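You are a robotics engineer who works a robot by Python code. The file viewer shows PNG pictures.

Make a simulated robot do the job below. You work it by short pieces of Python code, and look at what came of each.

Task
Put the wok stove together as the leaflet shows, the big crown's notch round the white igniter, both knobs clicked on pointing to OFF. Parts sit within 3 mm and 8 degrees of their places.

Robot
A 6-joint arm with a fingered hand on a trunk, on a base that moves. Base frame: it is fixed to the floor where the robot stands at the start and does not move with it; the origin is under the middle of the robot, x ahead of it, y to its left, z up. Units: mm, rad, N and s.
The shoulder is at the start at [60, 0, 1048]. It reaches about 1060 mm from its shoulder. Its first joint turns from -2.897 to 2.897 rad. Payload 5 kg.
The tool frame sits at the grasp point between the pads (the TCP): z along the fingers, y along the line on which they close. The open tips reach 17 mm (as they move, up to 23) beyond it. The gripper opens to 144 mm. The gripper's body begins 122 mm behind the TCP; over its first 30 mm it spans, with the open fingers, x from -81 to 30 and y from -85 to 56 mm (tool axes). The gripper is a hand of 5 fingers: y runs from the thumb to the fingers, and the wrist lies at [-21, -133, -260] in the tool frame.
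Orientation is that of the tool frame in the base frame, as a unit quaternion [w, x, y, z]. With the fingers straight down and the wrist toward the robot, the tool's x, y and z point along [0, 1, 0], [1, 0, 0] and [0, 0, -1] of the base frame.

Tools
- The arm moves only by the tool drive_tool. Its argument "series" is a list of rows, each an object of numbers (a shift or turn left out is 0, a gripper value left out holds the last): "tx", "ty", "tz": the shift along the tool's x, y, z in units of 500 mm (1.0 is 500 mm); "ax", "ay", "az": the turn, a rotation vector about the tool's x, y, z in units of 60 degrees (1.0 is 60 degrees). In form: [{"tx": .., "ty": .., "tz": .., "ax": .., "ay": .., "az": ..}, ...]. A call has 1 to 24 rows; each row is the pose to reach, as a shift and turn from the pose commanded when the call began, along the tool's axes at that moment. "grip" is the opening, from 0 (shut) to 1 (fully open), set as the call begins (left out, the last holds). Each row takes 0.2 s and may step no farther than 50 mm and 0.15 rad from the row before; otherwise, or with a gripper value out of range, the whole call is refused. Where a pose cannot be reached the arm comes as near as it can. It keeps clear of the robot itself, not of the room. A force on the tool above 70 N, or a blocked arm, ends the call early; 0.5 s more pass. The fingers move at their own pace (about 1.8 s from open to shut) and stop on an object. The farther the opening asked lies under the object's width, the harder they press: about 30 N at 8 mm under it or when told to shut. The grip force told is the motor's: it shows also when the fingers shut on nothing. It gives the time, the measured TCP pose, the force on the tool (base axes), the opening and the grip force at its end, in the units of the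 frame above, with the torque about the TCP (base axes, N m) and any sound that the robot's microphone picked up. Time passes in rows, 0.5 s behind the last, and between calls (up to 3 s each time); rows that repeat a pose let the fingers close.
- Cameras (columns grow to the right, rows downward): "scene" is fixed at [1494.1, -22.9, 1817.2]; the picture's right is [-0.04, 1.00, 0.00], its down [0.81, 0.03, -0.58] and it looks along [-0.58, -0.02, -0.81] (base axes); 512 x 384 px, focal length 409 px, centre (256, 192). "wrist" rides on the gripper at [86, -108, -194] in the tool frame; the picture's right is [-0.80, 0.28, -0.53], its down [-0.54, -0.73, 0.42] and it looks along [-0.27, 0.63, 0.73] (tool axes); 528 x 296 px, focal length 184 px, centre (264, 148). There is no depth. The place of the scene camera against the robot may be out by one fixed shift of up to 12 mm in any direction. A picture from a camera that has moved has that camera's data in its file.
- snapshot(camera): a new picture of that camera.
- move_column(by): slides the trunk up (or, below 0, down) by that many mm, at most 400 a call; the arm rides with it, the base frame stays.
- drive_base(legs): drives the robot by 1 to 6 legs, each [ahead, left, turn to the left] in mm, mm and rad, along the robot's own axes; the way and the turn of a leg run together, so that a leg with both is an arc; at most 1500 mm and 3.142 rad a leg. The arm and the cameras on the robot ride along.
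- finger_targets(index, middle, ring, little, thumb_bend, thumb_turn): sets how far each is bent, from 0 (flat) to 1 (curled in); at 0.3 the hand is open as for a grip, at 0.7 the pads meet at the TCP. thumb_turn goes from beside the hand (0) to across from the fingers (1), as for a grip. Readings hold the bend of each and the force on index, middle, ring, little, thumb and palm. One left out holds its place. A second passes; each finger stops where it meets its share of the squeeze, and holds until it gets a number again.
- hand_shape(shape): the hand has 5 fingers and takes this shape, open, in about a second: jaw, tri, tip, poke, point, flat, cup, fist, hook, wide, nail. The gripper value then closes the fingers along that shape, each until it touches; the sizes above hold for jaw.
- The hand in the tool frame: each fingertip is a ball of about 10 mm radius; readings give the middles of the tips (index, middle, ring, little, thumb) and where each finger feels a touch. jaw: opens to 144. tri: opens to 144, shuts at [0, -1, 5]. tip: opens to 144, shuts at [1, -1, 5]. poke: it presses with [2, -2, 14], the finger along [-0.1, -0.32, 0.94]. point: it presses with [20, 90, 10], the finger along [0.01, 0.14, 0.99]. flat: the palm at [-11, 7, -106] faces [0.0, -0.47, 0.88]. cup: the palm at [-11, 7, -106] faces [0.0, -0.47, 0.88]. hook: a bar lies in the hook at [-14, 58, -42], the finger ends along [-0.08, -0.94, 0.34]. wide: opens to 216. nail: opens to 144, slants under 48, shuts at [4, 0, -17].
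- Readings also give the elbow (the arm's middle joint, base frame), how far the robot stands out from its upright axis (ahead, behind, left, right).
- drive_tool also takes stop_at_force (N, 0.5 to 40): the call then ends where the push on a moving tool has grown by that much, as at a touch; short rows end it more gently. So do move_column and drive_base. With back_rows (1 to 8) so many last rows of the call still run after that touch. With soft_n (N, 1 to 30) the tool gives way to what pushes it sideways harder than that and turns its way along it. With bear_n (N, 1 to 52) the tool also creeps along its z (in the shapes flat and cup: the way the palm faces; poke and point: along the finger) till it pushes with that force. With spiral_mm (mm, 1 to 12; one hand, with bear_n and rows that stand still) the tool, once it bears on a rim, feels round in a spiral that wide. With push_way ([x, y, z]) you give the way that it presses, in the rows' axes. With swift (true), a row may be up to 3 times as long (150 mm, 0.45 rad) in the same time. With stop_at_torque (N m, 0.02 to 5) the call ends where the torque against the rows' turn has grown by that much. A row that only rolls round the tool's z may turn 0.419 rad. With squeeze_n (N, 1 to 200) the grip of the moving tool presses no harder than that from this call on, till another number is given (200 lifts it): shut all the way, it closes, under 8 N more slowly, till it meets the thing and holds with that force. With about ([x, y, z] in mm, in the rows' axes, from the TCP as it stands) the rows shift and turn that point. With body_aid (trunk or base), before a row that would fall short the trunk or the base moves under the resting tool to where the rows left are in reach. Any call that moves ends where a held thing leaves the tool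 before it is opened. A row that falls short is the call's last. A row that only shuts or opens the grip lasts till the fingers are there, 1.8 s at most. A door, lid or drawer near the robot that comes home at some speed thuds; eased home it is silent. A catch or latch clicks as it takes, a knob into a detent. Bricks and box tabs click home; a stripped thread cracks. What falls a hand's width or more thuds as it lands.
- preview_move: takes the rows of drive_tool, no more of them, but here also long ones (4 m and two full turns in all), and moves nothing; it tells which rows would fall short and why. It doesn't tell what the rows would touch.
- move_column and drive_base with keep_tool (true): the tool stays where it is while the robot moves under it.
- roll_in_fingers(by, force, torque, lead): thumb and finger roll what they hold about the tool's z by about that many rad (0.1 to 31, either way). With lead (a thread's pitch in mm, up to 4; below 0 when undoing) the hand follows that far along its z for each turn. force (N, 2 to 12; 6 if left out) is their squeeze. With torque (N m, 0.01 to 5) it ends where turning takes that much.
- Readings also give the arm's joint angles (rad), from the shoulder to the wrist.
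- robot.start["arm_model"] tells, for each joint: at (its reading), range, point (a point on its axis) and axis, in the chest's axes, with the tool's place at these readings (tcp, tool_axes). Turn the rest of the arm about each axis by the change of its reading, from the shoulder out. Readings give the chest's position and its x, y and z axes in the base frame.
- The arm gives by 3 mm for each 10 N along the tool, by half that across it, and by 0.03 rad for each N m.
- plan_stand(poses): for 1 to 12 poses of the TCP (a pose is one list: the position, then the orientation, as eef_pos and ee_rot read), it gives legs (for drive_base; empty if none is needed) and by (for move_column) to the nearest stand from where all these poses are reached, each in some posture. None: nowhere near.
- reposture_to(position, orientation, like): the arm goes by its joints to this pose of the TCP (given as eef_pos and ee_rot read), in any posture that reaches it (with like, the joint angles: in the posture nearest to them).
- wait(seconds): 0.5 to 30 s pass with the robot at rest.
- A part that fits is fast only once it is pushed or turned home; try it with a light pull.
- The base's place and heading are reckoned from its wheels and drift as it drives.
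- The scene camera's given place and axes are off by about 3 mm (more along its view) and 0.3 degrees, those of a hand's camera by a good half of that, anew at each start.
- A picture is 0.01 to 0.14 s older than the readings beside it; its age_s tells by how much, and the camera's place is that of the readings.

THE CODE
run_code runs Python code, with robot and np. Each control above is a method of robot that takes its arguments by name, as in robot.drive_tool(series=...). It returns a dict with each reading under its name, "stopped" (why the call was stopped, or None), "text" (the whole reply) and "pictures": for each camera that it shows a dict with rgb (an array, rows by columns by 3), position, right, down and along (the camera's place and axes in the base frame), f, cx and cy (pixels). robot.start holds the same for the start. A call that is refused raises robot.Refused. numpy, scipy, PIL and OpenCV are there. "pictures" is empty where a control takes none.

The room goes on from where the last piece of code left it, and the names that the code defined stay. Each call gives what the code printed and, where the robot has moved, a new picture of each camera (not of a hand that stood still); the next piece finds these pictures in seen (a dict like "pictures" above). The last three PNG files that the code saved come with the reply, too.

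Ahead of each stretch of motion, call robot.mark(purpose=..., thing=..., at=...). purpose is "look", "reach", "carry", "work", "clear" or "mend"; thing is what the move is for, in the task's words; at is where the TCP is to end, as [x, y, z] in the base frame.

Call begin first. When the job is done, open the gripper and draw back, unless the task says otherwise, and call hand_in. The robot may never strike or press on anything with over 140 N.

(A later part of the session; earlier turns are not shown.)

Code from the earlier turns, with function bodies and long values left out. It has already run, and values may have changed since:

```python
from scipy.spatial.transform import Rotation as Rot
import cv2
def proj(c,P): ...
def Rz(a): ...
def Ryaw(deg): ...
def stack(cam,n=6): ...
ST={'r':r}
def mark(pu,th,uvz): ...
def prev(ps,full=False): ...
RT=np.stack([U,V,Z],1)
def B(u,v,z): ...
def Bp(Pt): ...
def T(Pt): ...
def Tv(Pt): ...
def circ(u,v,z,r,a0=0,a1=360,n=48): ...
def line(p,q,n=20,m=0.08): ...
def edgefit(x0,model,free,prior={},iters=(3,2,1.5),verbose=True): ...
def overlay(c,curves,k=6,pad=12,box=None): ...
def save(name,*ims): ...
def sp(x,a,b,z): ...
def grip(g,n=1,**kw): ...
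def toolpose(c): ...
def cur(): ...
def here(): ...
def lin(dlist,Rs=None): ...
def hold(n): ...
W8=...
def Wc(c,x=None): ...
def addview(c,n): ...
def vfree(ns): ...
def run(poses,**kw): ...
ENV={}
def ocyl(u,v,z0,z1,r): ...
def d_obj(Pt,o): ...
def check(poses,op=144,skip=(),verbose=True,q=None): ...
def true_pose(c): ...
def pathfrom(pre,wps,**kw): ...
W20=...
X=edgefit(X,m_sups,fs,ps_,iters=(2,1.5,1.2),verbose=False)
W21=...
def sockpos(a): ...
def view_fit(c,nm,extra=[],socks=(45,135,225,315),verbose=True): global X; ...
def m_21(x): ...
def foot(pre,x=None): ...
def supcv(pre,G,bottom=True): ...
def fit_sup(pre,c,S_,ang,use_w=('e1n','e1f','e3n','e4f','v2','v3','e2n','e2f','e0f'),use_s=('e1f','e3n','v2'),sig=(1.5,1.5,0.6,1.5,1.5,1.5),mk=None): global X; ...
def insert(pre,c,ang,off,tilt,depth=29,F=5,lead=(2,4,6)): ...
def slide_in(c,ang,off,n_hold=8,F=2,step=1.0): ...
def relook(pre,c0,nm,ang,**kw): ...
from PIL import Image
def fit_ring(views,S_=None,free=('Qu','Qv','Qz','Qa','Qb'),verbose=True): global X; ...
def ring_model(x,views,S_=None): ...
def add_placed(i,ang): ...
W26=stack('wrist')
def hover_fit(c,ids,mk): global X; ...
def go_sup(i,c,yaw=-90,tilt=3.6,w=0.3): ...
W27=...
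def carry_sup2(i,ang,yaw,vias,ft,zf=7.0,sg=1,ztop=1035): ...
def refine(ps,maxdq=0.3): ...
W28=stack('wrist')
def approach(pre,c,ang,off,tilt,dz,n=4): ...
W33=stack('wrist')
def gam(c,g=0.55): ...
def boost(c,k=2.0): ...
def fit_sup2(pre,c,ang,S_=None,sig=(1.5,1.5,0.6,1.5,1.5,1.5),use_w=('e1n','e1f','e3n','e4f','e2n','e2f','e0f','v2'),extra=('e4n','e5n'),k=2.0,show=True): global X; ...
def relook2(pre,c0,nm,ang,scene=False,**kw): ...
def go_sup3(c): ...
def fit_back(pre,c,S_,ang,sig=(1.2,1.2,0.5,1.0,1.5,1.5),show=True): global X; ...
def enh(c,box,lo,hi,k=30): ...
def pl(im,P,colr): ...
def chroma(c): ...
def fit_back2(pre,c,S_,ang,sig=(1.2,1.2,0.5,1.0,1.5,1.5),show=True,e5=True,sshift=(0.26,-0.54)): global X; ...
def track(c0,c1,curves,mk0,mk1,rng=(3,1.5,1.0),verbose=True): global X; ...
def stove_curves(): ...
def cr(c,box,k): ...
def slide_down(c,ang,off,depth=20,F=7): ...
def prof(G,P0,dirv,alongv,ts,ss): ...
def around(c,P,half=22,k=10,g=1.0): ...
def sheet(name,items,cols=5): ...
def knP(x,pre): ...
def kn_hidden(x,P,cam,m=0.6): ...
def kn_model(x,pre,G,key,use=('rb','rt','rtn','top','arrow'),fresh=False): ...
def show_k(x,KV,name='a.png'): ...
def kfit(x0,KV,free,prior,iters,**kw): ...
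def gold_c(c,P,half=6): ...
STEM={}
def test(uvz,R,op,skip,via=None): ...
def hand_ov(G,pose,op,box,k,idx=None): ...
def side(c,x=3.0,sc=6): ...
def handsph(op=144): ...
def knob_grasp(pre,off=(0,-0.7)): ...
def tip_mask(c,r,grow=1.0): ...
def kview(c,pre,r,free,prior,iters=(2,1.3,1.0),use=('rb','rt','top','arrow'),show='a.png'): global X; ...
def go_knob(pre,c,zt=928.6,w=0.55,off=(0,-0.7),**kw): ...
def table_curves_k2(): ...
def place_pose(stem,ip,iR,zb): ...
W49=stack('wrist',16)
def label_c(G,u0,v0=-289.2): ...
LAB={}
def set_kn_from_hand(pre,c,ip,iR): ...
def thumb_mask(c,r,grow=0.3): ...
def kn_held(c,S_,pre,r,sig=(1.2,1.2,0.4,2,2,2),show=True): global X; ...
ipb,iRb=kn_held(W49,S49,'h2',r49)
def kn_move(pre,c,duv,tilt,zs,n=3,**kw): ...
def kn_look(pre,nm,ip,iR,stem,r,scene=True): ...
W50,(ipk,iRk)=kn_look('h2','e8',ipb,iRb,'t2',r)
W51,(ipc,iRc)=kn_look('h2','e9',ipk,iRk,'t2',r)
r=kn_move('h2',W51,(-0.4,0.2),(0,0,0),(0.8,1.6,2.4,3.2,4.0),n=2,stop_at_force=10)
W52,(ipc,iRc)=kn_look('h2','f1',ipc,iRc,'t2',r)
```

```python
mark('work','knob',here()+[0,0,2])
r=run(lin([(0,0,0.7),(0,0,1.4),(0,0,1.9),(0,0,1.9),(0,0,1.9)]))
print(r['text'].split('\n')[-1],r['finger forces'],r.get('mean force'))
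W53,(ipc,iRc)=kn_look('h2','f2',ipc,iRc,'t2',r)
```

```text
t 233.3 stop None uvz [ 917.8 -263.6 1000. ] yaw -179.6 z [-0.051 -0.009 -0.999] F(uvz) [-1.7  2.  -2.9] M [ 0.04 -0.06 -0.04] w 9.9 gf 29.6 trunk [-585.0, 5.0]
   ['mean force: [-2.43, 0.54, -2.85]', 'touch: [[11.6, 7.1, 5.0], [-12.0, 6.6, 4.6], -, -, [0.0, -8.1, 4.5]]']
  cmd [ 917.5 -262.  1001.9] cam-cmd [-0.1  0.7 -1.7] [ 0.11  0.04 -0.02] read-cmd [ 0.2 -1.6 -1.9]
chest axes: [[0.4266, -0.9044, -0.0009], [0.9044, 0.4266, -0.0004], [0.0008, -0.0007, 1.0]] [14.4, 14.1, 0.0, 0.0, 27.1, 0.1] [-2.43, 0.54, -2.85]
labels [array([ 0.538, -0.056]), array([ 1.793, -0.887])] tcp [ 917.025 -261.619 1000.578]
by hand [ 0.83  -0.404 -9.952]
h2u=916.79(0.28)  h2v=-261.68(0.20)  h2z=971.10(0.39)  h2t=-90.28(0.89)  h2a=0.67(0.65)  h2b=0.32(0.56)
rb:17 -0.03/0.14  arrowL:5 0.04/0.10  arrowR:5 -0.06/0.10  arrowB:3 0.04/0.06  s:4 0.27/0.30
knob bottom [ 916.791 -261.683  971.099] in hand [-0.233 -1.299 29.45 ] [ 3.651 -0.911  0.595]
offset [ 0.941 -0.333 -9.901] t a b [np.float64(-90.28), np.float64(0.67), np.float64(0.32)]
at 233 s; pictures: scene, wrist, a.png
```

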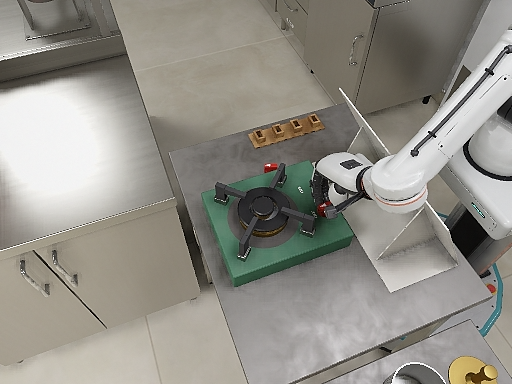

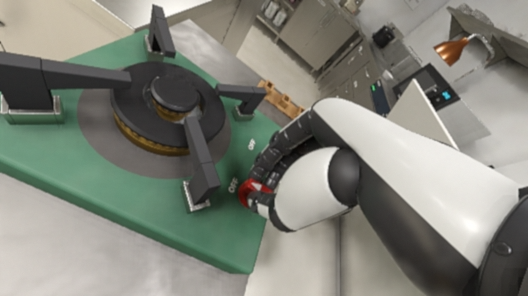

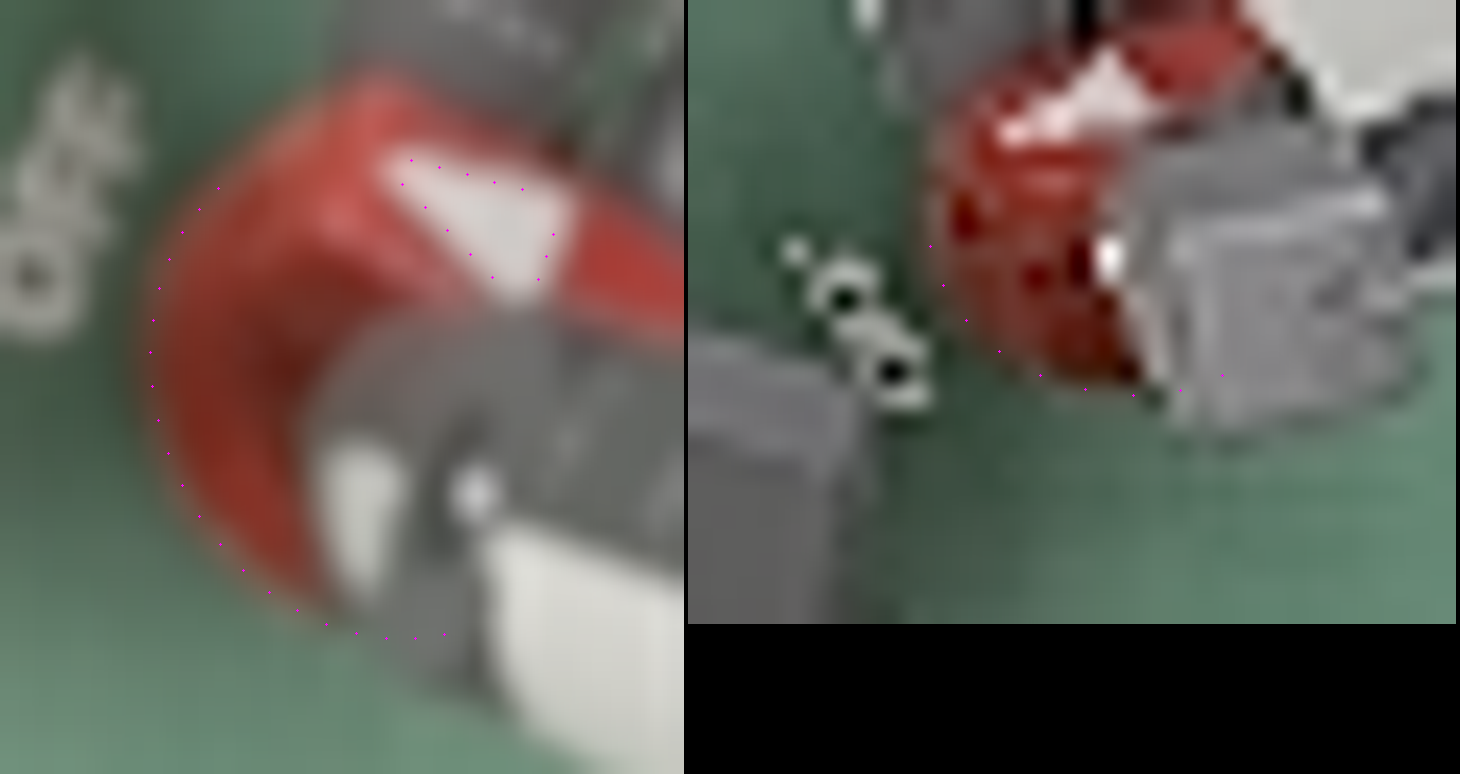

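```python
ENV['kn2']=ocyl(915.9,-261.4,969,998,19);ENV.pop('stem2',None)
ST['cmd']=(true_pose(W53)[0]+RT@np.array([0.4,0,1.0]),cur()[1]);h=here();R0=cur()[1];print(h)
g,Rg,yaw=knob_grasp('k1',(0,-2.7));g[2]=958;print(g,yaw)
p1=hold(2)+lin([(0,0,5),(0,0,14),(0,0,26)])
ps=pathfrom(p1,[((h[0]-25,h[1]-4,1048),R0),((790,-278,1062),Ryaw(-188)),((g[0]-6,g[1]+4,1040),Rg),((g[0]-3,g[1],990),Rg),((g[0],g[1],973),Rg)],step=42,rad=32)+[(B(g[0],g[1],z),Rg) for z in(965,960,958)]
ps=refine(ps);print(len(ps));check(ps[5:],22);prev(ps+[(B(g[0],g[1],930),Rg)])
check([(B(g[0],g[1],z),Rg) for z in(950,940,930)],22,skip=('knob1','table'),q=check(ps,22,verbose=False)[-1])
for p_,R_ in ps:print(T(p_).round(0),end=' ')
```

```text
[ 917.425 -261.619 1001.578]
[ 699.967 -312.893  958.   ] -200.2362769191703
17
rows 12 clear ['stove 8@11', 'knob1 16@11', 'P1 20@4', 'A1 20@4'] max dq 0.11 err 0.0001 min q6 1.33 min q2 0.24 q end [ 0.2   0.6   1.66 -1.09  1.33  1.76]
every row is in reach
rows 3 clear ['stove 3@2', 'P1 19@2', 'A1 19@2', 'sock135 23@2'] max dq 0.02 err 0.0 min q6 1.28 min q2 0.61 q end [ 0.2   0.64  1.66 -1.09  1.28  1.81]
[ 917. -262. 1002.] [ 917. -262. 1002.] [ 917. -262. 1007.] [ 917. -262. 1016.] [ 917. -262. 1028.] [ 901. -264. 1040.] [ 865. -269. 1052.] [ 827. -274. 1057.] [ 789. -280. 1059.] [ 753. -290. 1053.] [ 717. -301. 1045.] [ 696. -311. 1017.] [ 698. -313.  986.] [ 700. -313.  973.] [ 700. -313.  965.] [ 700. -313.  960.] [ 700. -313.  958.]
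at 233 s; pictures: scene, wrist
```

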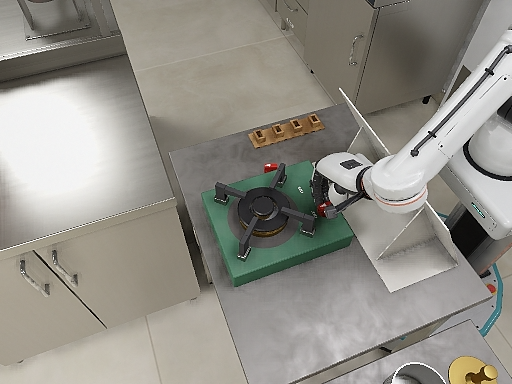

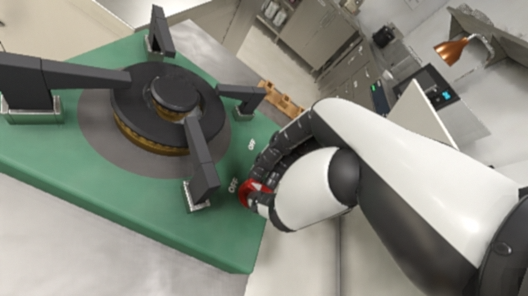

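```python
X['wl']=123.4;X['wl2']=123.4
Y=edgefit(X,lambda x:[(c['nm'],Wc(c,x),line(sp(x,-x['wl'],40,900.5),sp(x,-x['wl'],165,900.5),20,.02),None) for c in(W8,W20,W21,W26,W27)],['wl'],{},iters=(2.5,1.5))
Y=edgefit(X,lambda x:[(c['nm'],Wc(c,x),line(sp(x,-x['wl2'],110,967.5),sp(x,-x['wl2'],170,967.5),12,.02),None) for c in(W28,W33)],['wl2'],{},iters=(2.5,1.5))
G=Wc(W26);save('a.png',overlay(G,[line(sp(X,-123.4,-100,900.5),sp(X,-123.4,182,900.5),40,.0),line(sp(X,-123.4,-100,967),sp(X,-123.4,182,967),40,.0)],6,pad=20))
```

```text
wl=120.18(0.51)
G:0 0.00/0.00  U:0 0.00/0.00  W:0 0.00/0.00  b1:1 0.00/0.00  b2:0 0.00/0.00
wl2=124.02(0.27)
b3:9 0.26/0.19  c3:7 -0.92/0.19
at 233 s; pictures: a.png
```

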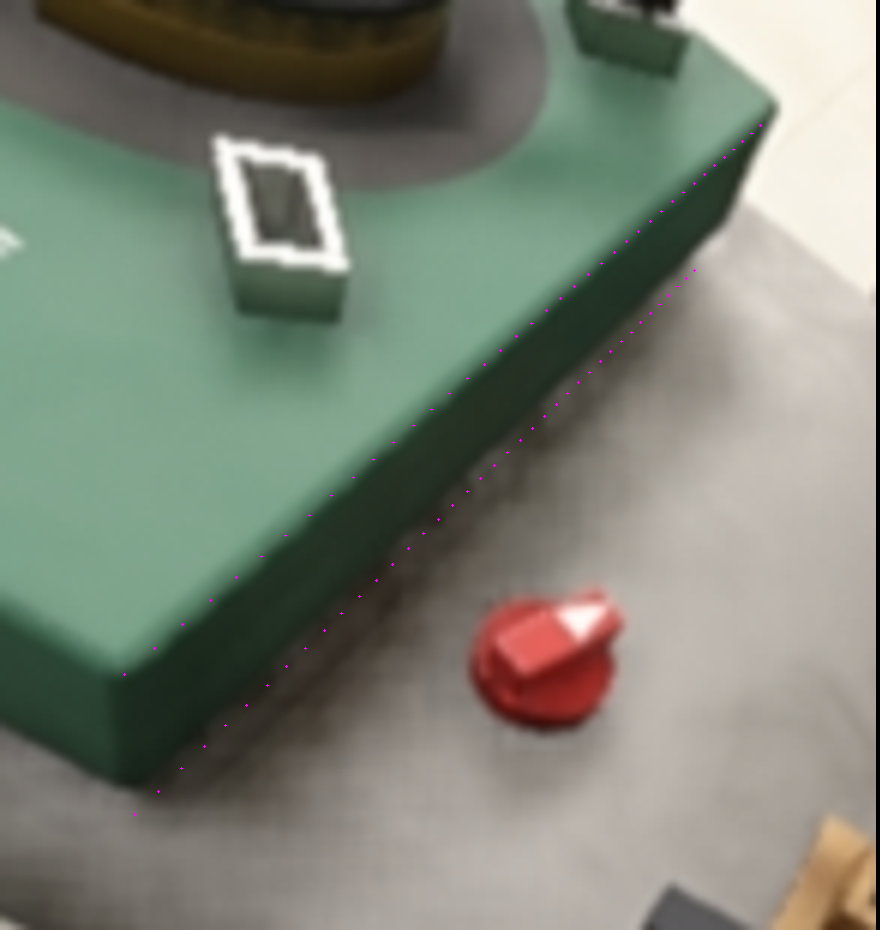

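```python
g,Rg,yaw=knob_grasp('k1',(0,-3.0));g[2]=958
ps=pathfrom(p1,[((h[0]-25,h[1]-4,1048),R0),((790,-278,1062),Ryaw(-188)),((g[0]-7,g[1]+4,1040),Rg),((g[0]-3,g[1],990),Rg),((g[0],g[1],973),Rg)],step=42,rad=32)+[(B(g[0],g[1],z),Rg) for z in(965,960,958)]
mark('clear','knob',(h[0],h[1],1028))
r=run(ps[:5],grip=21/144);print(r['finger forces'],r['fingertips'],[l for l in r['text'].split('\n') if 'heard' in l])
assert max(r['finger forces'])<0.5
Wk=stack('wrist',8)
mark('reach','knob',g)
r=run(ps[5:]);print(r['fingertips'])
W54=stack('wrist',10);addview(W54,'f3');S54=stack('scene',12);r54=r
kview(W54,'k1',r,vfree(['f3'])+['k1t'],{**{'f3_'+k:(0,s) for k,s in zip('xyzabc',(1.5,1.5,1.0,.1,.1,.1))},'k1t':(X['k1t'],0.4)})
Image.fromarray(W54['rgb']).resize((1584,888),Image.BICUBIC).save('w.png')
Image.fromarray(S54['rgb']).crop((200,120,380,270)).resize((1260,1050),Image.BICUBIC).save('s.png')
```

```text
t 235.6 stop None uvz [ 919.3 -262.5 1026.3] yaw -179.7 z [-0.051 -0.014 -0.999] F(uvz) [-0.   0.2 -0.2] M [-0.02 -0.01 -0.01] w 21.4 gf 0.1 trunk [-585.0, 5.0]
  cmd [ 917.4 -261.6 1027.6] cam-cmd [ 2.8 -0.4 -1.3] [-0.09  0.11  0.07] read-cmd [ 1.9 -0.9 -1.3]
[0.0, 0.0, 0.1, 0.0, 0.0, 0.0] [[11.9, 20.7, 6.2], [-12.5, 19.5, 5.7], [-35.5, -10.0, -79.1], [-50.9, -11.5, -87.5], [-0.8, -21.9, 3.9]] []
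t 238.9 stop None uvz [ 700.7 -315.3  957.2] yaw 160.0 z [ 0.002  0.001 -1.   ] F(uvz) [ 0.7  0.  -0.1] M [-0.01  0.04 -0.01] w 21.4 gf 0.0 trunk [-585.0, 5.0]
  cmd [ 699.7 -312.8  958. ] cam-cmd [ 2.  -1.5  1.1] [0.18 0.04 0.21] read-cmd [ 1.  -2.5 -0.8]
[[11.9, 20.7, 6.2], [-12.5, 19.5, 5.7], [-35.5, -10.0, -79.1], [-50.9, -11.5, -87.5], [0.8, -20.9, 4.2]]
f3_x=-1.40(0.66)  f3_y=0.28(0.51)  f3_z=-0.06(0.79)  f3_a=-0.01(0.10)  f3_b=0.05(0.11)  f3_c=0.02(0.10)  k1t=-110.57(0.53)
rb:18 -0.01/0.12  rt:9 0.04/0.08  topL:1 -0.76/0.00  topR:3 0.15/0.45  topF:3 -0.21/0.12  topB:0 0.00/0.00  arrowL:5 -0.05/0.10  arrowR:5 -0.10/0.06  arrowB:1 0.31/0.00
tcp [ 700.539 -313.431  959.06 ] knob in hand [-0.146 -2.13  58.555] [0.149 0.15  0.572]
at 239 s; pictures: scene, wrist, a.png, w.png, s.png
```

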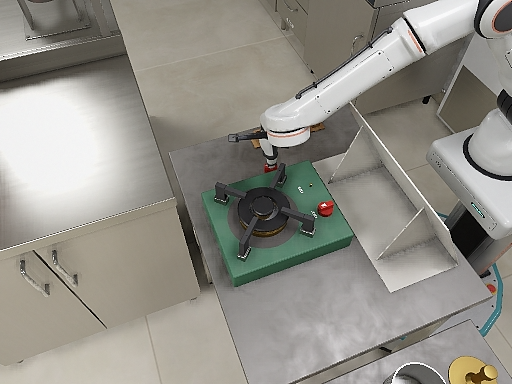

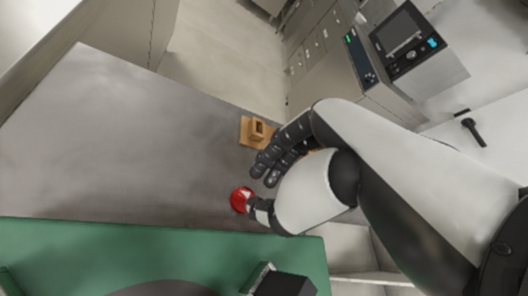

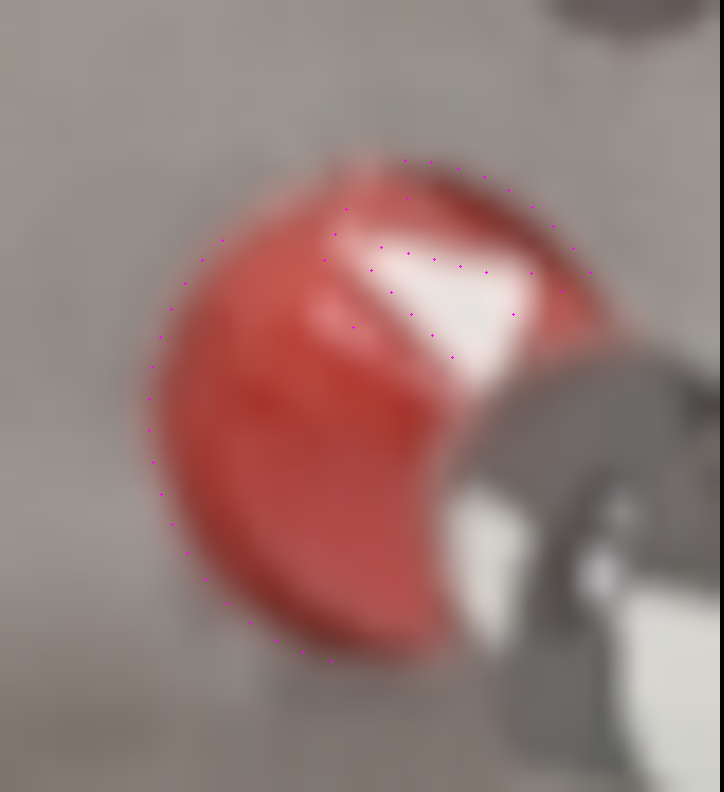

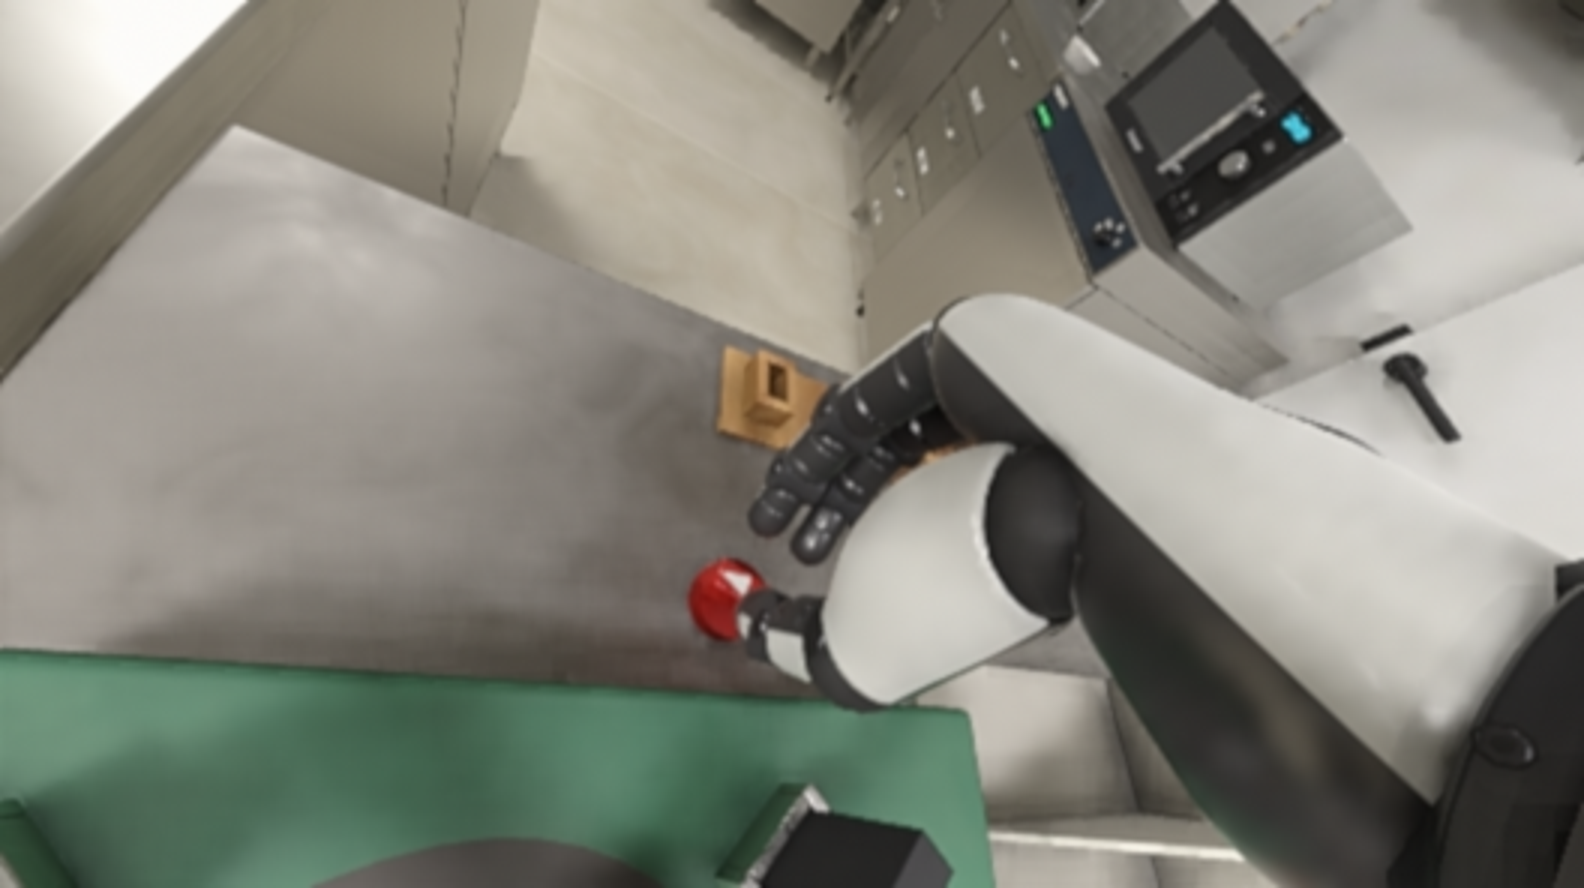

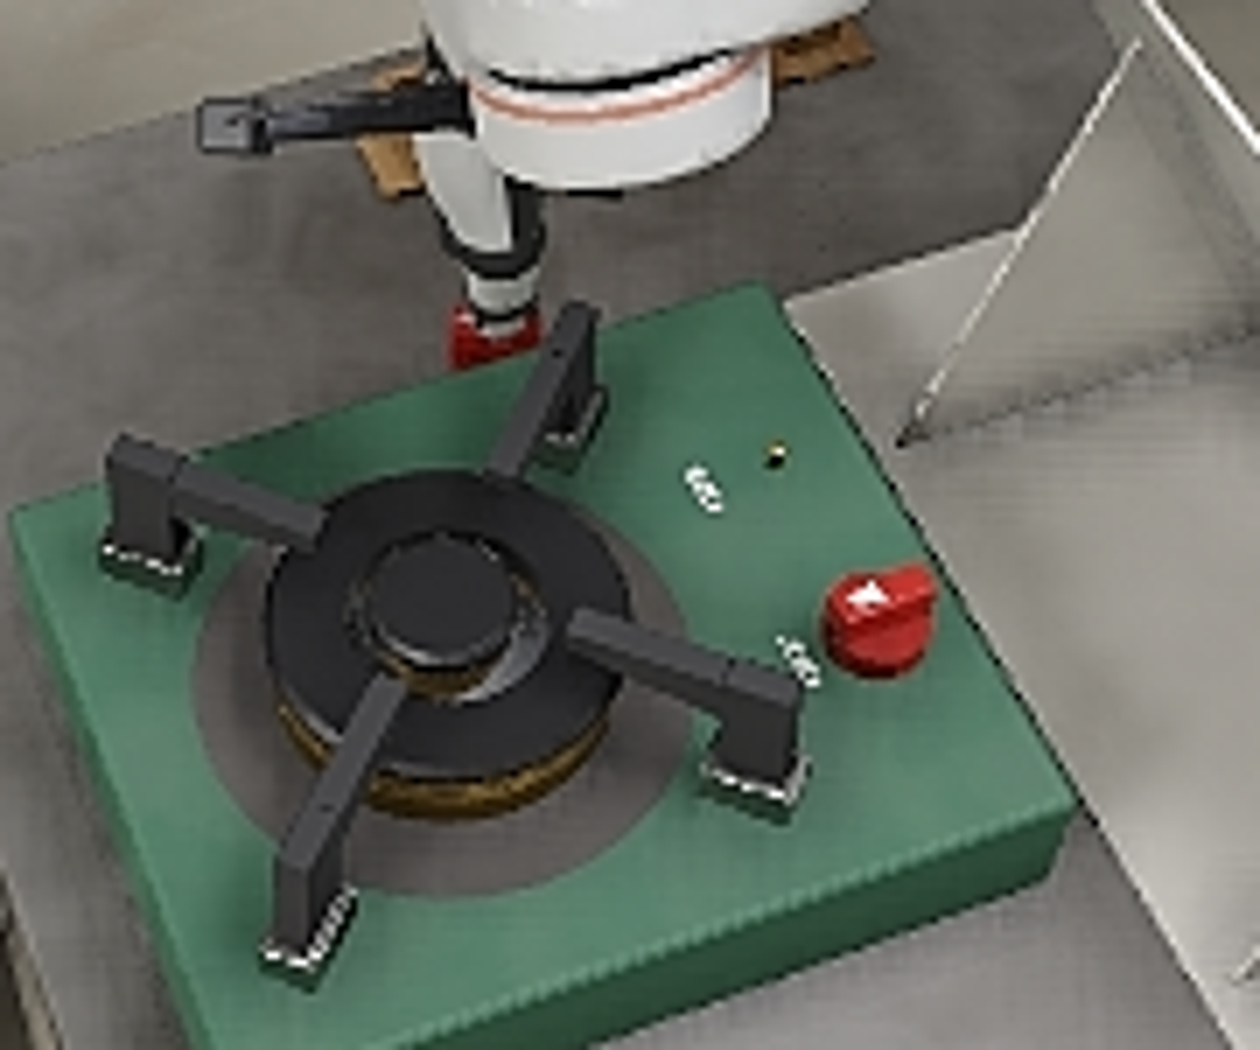

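```python
r=go_knob('k1',W54,zt=930.1,off=(0,-2.7),stop_at_force=4)
W55=stack('wrist',10);addview(W55,'f4')
kview(W55,'k1',r,vfree(['f4']),{'f4_'+k:(0,s) for k,s in zip('xyzabc',(1.5,1.5,1.0,.1,.1,.1))})
```

```text
t 240.8 stop None uvz [ 700.1 -315.3  929.7] yaw 159.5 z [ 0.     0.004 -1.   ] F(uvz) [-0.1  0.4  0.3] M [-0.01 -0.02  0.04] w 21.4 gf 0.0 trunk [-585.0, 5.0]
  cmd [ 700.  -312.9  930.1] cam-cmd [ 0.  -2.2 -1.6] [ 0.11 -0.02  0.01] read-cmd [ 0.1 -2.4 -0.4]
[[11.9, 20.7, 6.2], [-12.5, 19.5, 5.7], [-35.5, -10.0, -79.1], [-50.9, -11.5, -87.5], [0.8, -20.9, 4.2]] [0.0, 0.1, 0.0, 0.1, 0.1, 0.0]
f4_x=-1.11(0.64)  f4_y=2.43(0.54)  f4_z=-0.19(0.82)  f4_a=0.03(0.10)  f4_b=0.03(0.10)  f4_c=0.02(0.10)
rb:12 -0.04/0.20  rt:0 0.00/0.00  topL:2 0.78/0.13  topR:5 0.20/0.53  topF:2 -0.50/0.31  topB:2 -0.19/0.13  arrowL:5 -0.22/0.09  arrowR:5 -0.20/0.11  arrowB:3 0.27/0.06
tcp [ 700.03  -312.408  928.314] knob in hand [ 0.529 -2.834 27.811] [0.047 0.139 0.032]
at 241 s; pictures: scene, wrist, a.png
```

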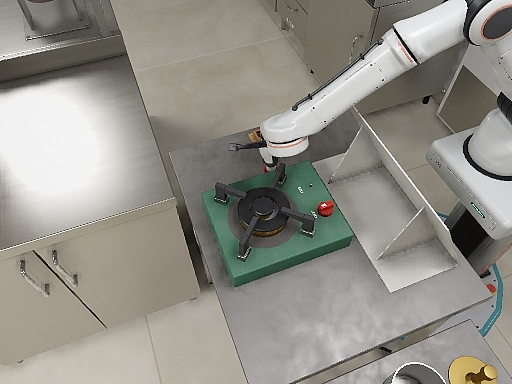

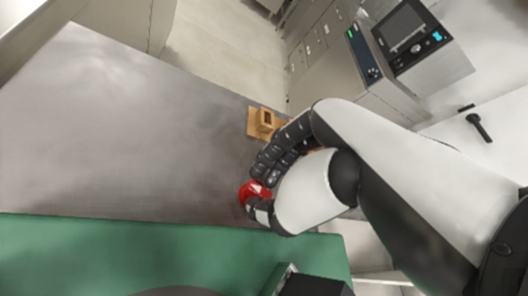

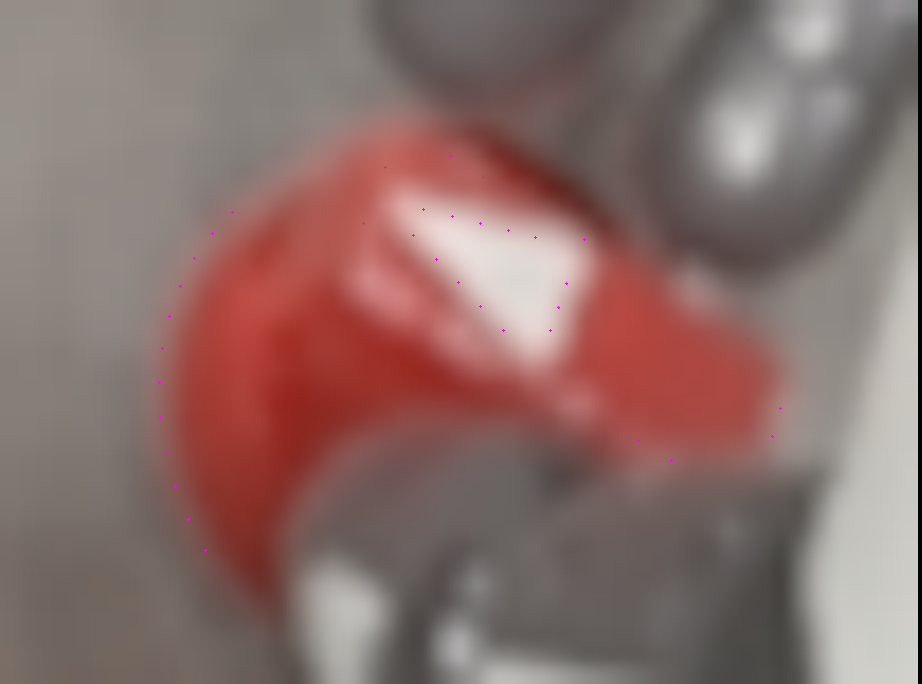

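```python
dv=cur()[1]@np.array([0.3,-0.5,0])+[0,0,0.9]
mark('reach','knob',T(cur()[0]+dv))
r=run([(cur()[0]+dv,cur()[1])])
r=grip(0.0,n=4,squeeze_n=30)
W56=stack('wrist',12);addview(W56,'f5')
p_,R_=toolpose(W56);dd=B(700.4,-312.8,930.0)-p_;X.update(f5_x=dd[0],f5_y=dd[1],f5_z=dd[2])
set_kn_from_hand('h1',W56,np.array([0.2,-1.2,29.5]),np.diag([1.,-1,-1]))
ipk,iRk=kn_held(W56,None,'h1',r)
```

```text
t 241.5 stop None uvz [ 700.8 -316.4  929.1] yaw 159.5 z [ 0.     0.004 -1.   ] F(uvz) [-0.1  0.4 -0.4] M [-0.02 -0.01 -0.01] w 21.4 gf 0.1 trunk [-585.0, 5.0]
  cmd [ 700.3 -313.3  931. ] cam-cmd [ 2.6 -2.9 -1.7] [ 0.19 -0.07  0.04] read-cmd [ 0.5 -3.1 -1.9]
t 243.0 stop None uvz [ 700.9 -316.4  929. ] yaw 159.5 z [ 0.     0.004 -1.   ] F(uvz) [ 0.8 -0.5 -0.1] M [0.04 0.   0.01] w 9.9 gf 29.7 trunk [-585.0, 5.0]
   ['mean force: [0.08, -0.13, 0.27]', 'touch: [[10.9, 5.1, 7.8], [-14.3, 6.3, 3.9], -, -, [-1.6, -13.8, 8.6]]']
  tips [[12.7, 10.0, 6.4], [-13.1, 14.1, 4.2], [-35.7, -10.0, -86.2], [-50.4, -10.7, -94.8], [-1.3, -17.1, 3.1]] ff [14.7, 11.6, 0.0, 0.1, 25.4, 0.1]
h1u=703.17(0.36)  h1v=-312.20(0.29)  h1z=900.54(0.40)  h1t=-106.02(2.42)  h1a=1.07(1.31)  h1b=1.08(0.77)
rb:15 -0.00/0.21  arrowL:5 0.08/0.24  arrowR:5 -0.10/0.19  arrowB:3 0.11/0.00
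knob bottom [ 703.175 -312.196  900.54 ] in hand [-1.432 -2.387 29.465] [ 1.023 -0.914 -4.491]
at 243 s; pictures: scene, wrist, a.png
```

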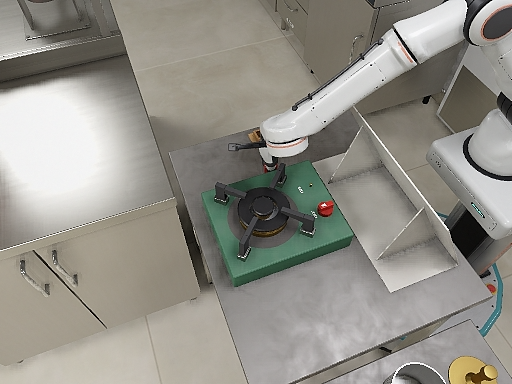

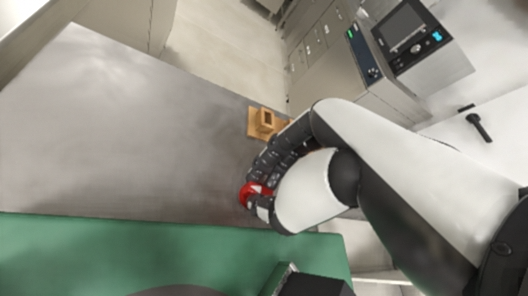

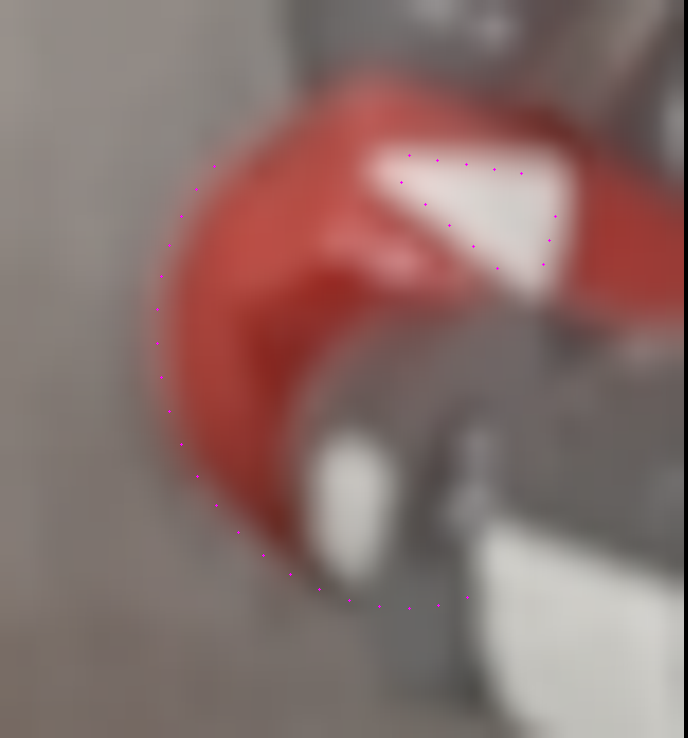

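```python
r56=ST['r']
set_kn_from_hand('h1',W56,np.array([-1,-2.2,28.8]),Rot.from_euler('z',-8,degrees=True).as_matrix()@np.diag([1.,-1,-1]))
ipk,iRk=kn_held(W56,None,'h1',r56,sig=(1.5,1.5,0.6,5,2,2))
ENV.pop('knob1',None)
ST['cmd']=(B(700.5,-313.3,930.0),cur()[1]);h=here();R0=cur()[1]
rz=np.degrees(Rot.from_matrix(iRk@np.diag([1,-1,-1])).as_rotvec())[2]
Rg=Ryaw(-180+rz*0.9);g=np.array([*STEM['t1'][:2],988.0])-Tv(Rg@ipk);print(rz,g,np.degrees(np.arctan2(*Tv(Rg@iRk[:,0])[1::-1])))
ps=pathfrom(lin([(-0.5,0,4),(-2,0.5,14),(-5,2,32)]),[((h[0]-6,h[1]+8,1020),R0),((735,-272,1058),Ryaw(-195)),((g[0]-20,g[1]-3,1050),Rg),((g[0],g[1],g[2]+12),Rg)],step=38,rad=30)+[(B(g[0],g[1],g[2]+z),Rg) for z in(6,2.5,0.8,0)]
ps=refine(ps);check(ps[1:],12);check(ps[3:],12);prev(ps)
kb=np.array([T(p_+R_@np.array([-1,-2,24])) for p_,R_ in ps]);print(sorted([(round(float(d_obj(kb[:-4],o).min()-20),0),n) for n,o in ENV.items()])[:5])
for a in kb:print(a.round(0),end=' ')
```

```text
h1u=703.62(0.37)  h1v=-312.51(0.32)  h1z=901.27(0.59)  h1t=-102.60(2.17)  h1a=2.69(1.28)  h1b=1.38(0.76)
rb:15 -0.01/0.18  arrowL:5 0.09/0.15  arrowR:5 -0.11/0.09  arrowB:3 0.15/0.13
knob bottom [ 703.62  -312.512  901.27 ] in hand [-1.295 -2.915 28.735] [ 2.58  -1.357 -7.89 ]
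-7.890025937761029 [ 832.847 -262.075 1016.735] -89.1819708362002
rows 14 clear ['stove 11@0', 'stem1 22@13', 'P1 26@0', 'A1 26@0'] max dq 0.09 err 0.0001 min q6 1.31 min q2 0.26 q end [-0.05  0.29  1.96 -1.09  1.35  1.76]
rows 12 clear ['stem1 22@11', 'stove 27@0', 'A1 30@5', 'P1 30@5'] max dq 0.09 err 0.0001 min q6 1.35 min q2 0.26 q end [-0.05  0.29  1.96 -1.09  1.35  1.76]
every row is in reach
[(-10.0, 'table'), (3.0, 'stem1'), (15.0, 'stove'), (30.0, 'A1'), (30.0, 'P1')]
[ 702. -313.  910.] [ 701. -313.  920.] [ 698. -311.  938.] [ 697. -309.  956.] [ 700. -304.  988.] [ 715. -290. 1013.] [ 740. -275. 1029.] [ 772. -268. 1030.] [ 804. -265. 1025.] [ 827. -263. 1013.] [ 835. -261. 1005.] [ 835. -261.  999.] [ 835. -261.  995.] [ 835. -261.  994.] [ 835. -261.  993.]
at 243 s; pictures: scene, wrist, a.png
```

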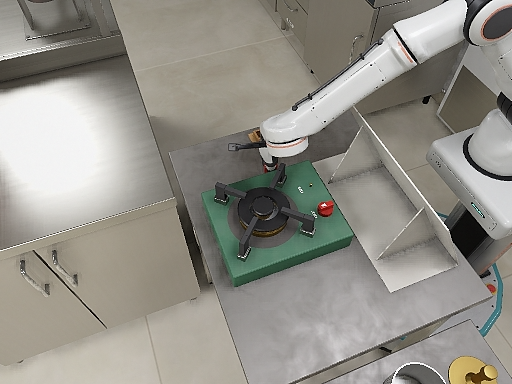

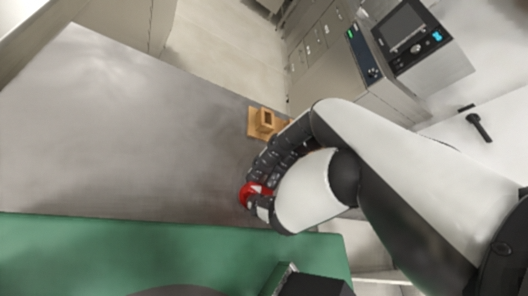

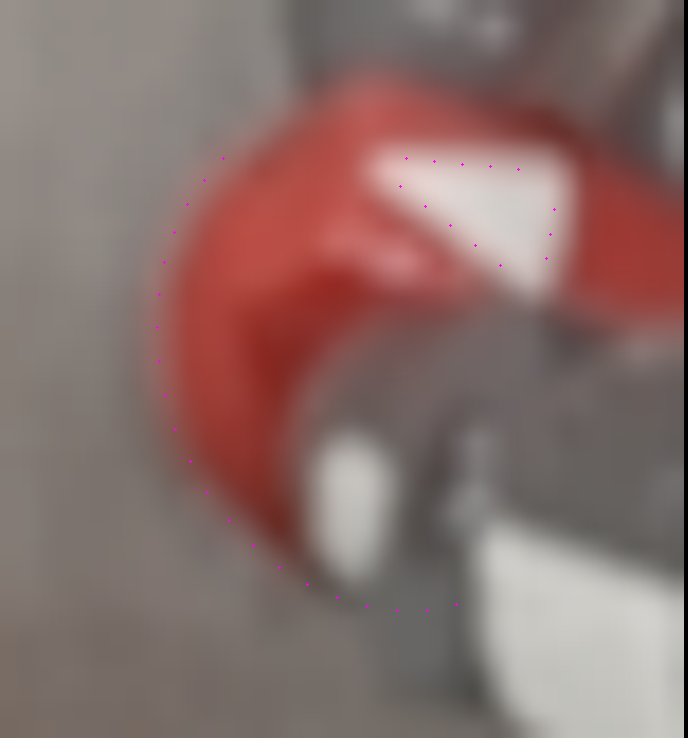

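```python
iRp=Rot.from_rotvec(np.radians([2.3,-1.0,-8.3])).as_matrix()@np.diag([1.,-1,-1])
Rg=RT@Rz(np.radians(-90.15))@iRp.T;g=np.array([*STEM['t1'][:2],988.0])-Tv(Rg@ipk);print(g,Tv(Rg[:,2]))
ps=pathfrom(lin([(-0.5,0,4),(-2,0.5,14),(-5,2,32)]),[((h[0]-6,h[1]+8,1020),R0),((735,-272,1058),Ryaw(-195)),((g[0]-20,g[1]-3,1050),Rg),((g[0],g[1],g[2]+12),Rg)],step=38,rad=30)+[(B(g[0],g[1],g[2]+z),Rg) for z in(6,2.5,0.8,0)]
ps=refine(ps);check(ps[3:],12)
mark('carry','knob',g)
r=run(ps);print(r['fingertips'],r['finger forces']);r57=r
W57=stack('wrist',16);S57=stack('scene',12);addview(W57,'f6')
Image.fromarray(W57['rgb']).resize((1584,888),Image.BICUBIC).save('w.png')
Image.fromarray(S57['rgb']).crop((250,130,400,250)).resize((1200,960),Image.BICUBIC).save('s.png')
```

```text
[ 834.016 -261.588 1016.847] [-0.041 -0.014 -0.999]
rows 12 clear ['stem1 22@11', 'stove 27@0', 'leaf 29@7', 'P1 31@5'] max dq 0.09 err 0.0001 min q6 1.37 min q2 0.26 q end [-0.08  0.3   1.96 -1.13  1.38  1.82]
t 246.3 stop None uvz [ 834.5 -263.1 1016.1] yaw 171.9 z [-0.037 -0.011 -0.999] F(uvz) [-0.2  0.8  0.5] M [-0.01 -0.    0.  ] w 8.8 gf 30.3 trunk [-585.0, 5.0]
   ['touch: [[13.0, 2.7, 5.7], [-14.0, 7.2, 4.4], -, -, [0.6, -12.1, 6.0]]']
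  cmd [ 834.  -261.6 1016.8] cam-cmd [ 2.4 -1.6  0.7] [ 0.07 -0.22  0.17] read-cmd [ 0.5 -1.5 -0.7]
[[14.0, 9.0, 5.9], [-13.1, 14.1, 4.2], [-36.2, -5.9, -93.0], [-52.3, -5.9, -100.6], [-1.3, -17.1, 3.1]] [15.5, 11.2, 0.1, 0.0, 26.7, 0.0]
at 246 s; pictures: scene, wrist, w.png, s.png
```

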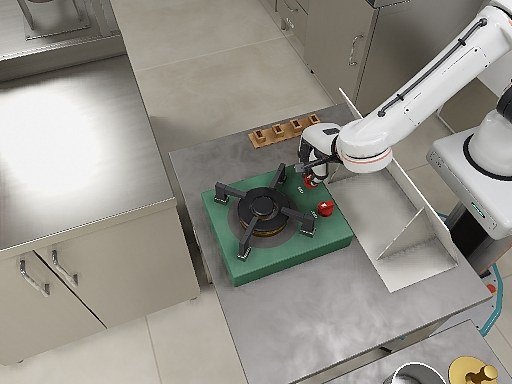

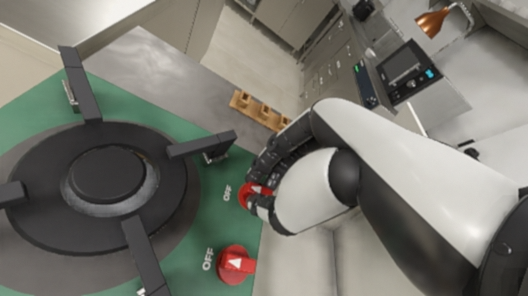

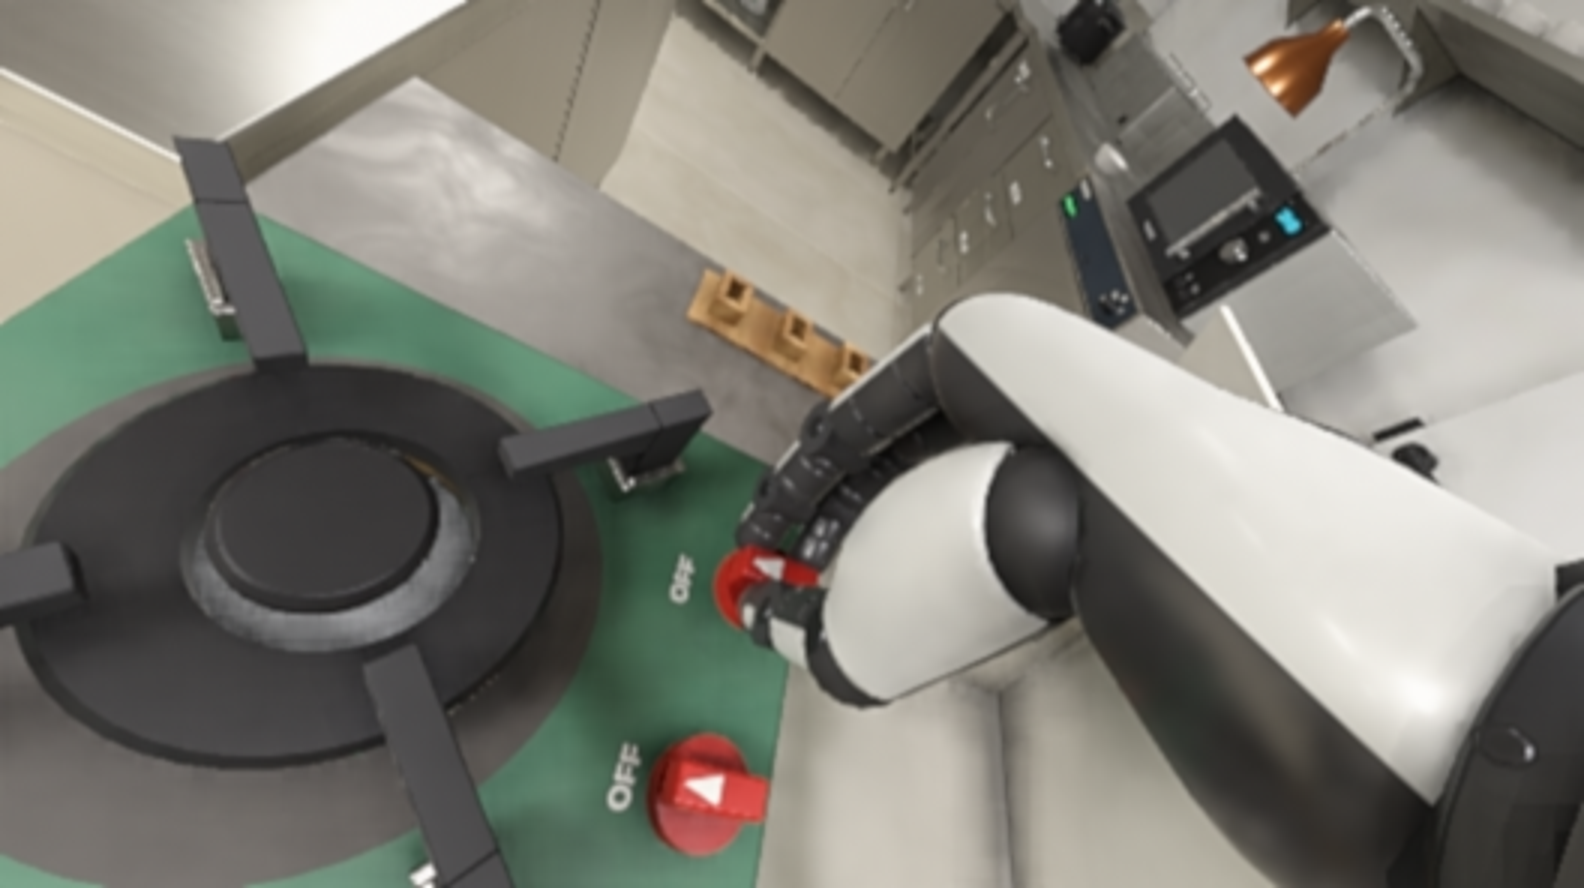

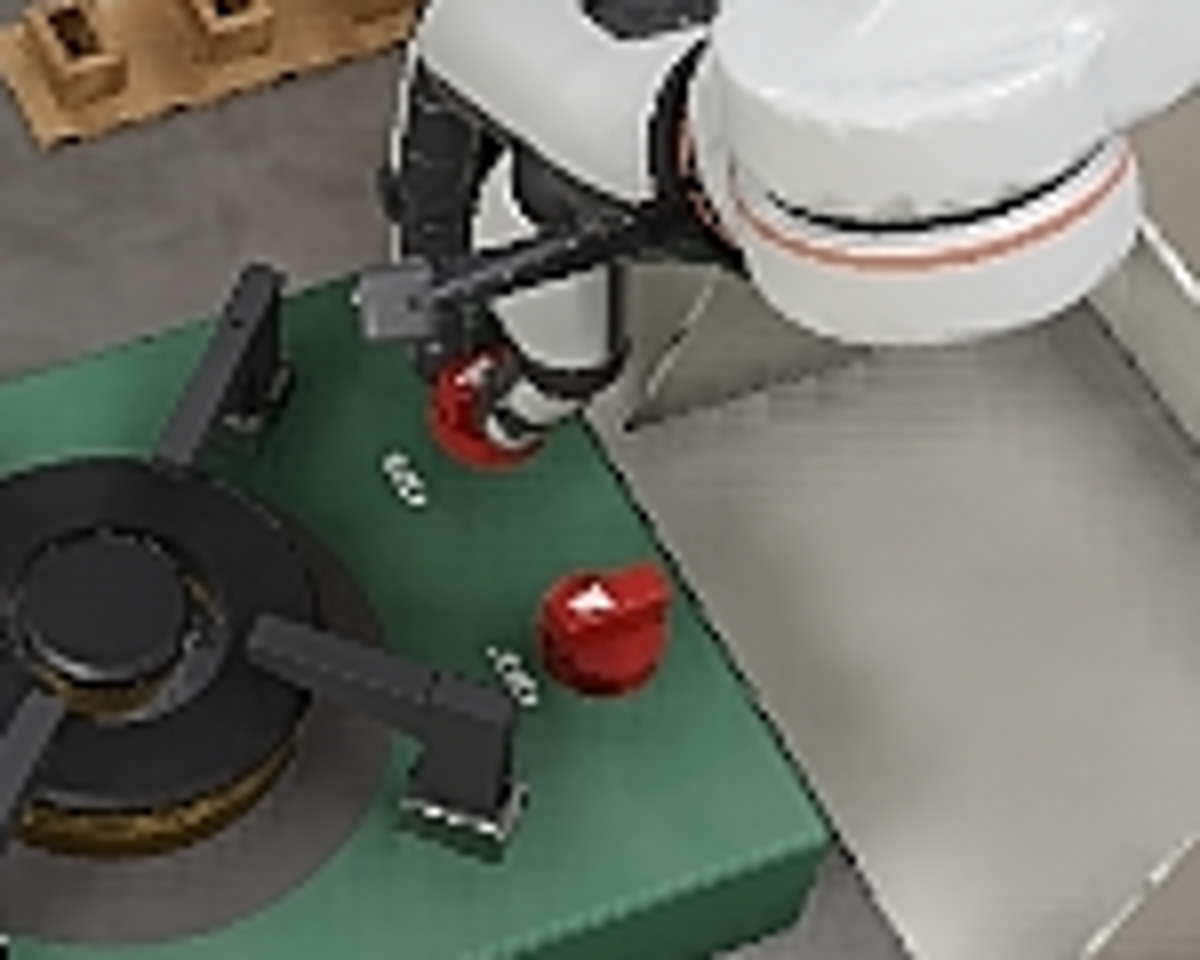

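```python
def kn_look2(pre,c,S_,nm,ip,iR,stem,r,sig=(1.2,1.2,.6,3,2,2),k2=False):
    global X
    if c.get('nm')!=nm:addview(c,nm)
    G=Wc(c);hull=lambda P_:cv2.convexHull(proj(G,Bp(P_)).astype(np.float32))[:,0]
    view_fit(c,nm,[hull(circ(*STEM[stem][:2],990,26)[0])],verbose=False)
    lo=[label_c(Wc(c),u0) for u0 in LAB];print('labels',[None if a is None else a-LAB[u0] for a,u0 in zip(lo,LAB)],'tcp',T(true_pose(c)[0]))
    set_kn_from_hand(pre,c,ip,iR);print('by hand',knP(X,pre)[0]-STEM[stem])
    a=kn_held(c,S_,pre,r,sig=sig);print('offset',knP(X,pre)[0]-STEM[stem],'t a b',[round(float(X[pre+k]),2) for k in'tab']);return a
ip1k,iR1k=kn_look2('h1',W57,S57,'f6',ipk,iRk,'t1',r57)
X.update(n2u=915.9,n2v=-261.35,n2z=971.0,n2t=-90.15,n2a=0,n2b=0)
G=Wc(W57);kn_model(X,'n2',G,('n2','f6'),fresh=True)
Y=edgefit(X,lambda x:[(n_,Wc(W57,x),cv,None) for n_,cv in kn_model(x,'n2',G,('n2','f6'))],['n2u','n2v','n2z','n2t'],{'n2z':(971,1.0)},iters=(2,1.3,1))
save('b.png',overlay(G,[cv for n_,cv in kn_model(Y,'n2',G,('n2','f6'))],14,pad=20))
```

```text
labels [array([ 0.089, -0.193]), array([-0.434, -0.418])] tcp [ 834.804 -262.047 1017.378]
by hand [ 0.882 -0.396  7.539]
h1u=837.41(0.36)  h1v=-262.21(0.27)  h1z=988.58(0.57)  h1t=-89.18(1.81)  h1a=0.21(1.04)  h1b=-0.45(0.69)
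rb:16 -0.02/0.15  arrowL:5 -0.00/0.16  arrowR:5 -0.01/0.09  arrowB:3 0.08/0.06  s:9 0.15/0.36
knob bottom [ 837.407 -262.211  988.575] in hand [-0.725 -3.627 28.683] [ 2.372 -0.428 -9.063]
offset [ 1.507 -1.061  7.575] t a b [-89.18, 0.21, -0.45]
n2u=916.07(0.08)  n2v=-262.11(0.34)  n2z=972.55(0.71)  n2t=-88.97(0.41)
rb:7 0.09/0.15  rt:20 -0.01/0.13  topL:9 0.21/0.18  topR:7 -0.08/0.27  topF:2 -0.47/0.12  topB:2 0.73/0.06  arrowL:5 -0.08/0.07  arrowR:5 0.07/0.10  arrowB:3 -0.09/0.10
at 246 s; pictures: a.png, b.png
```

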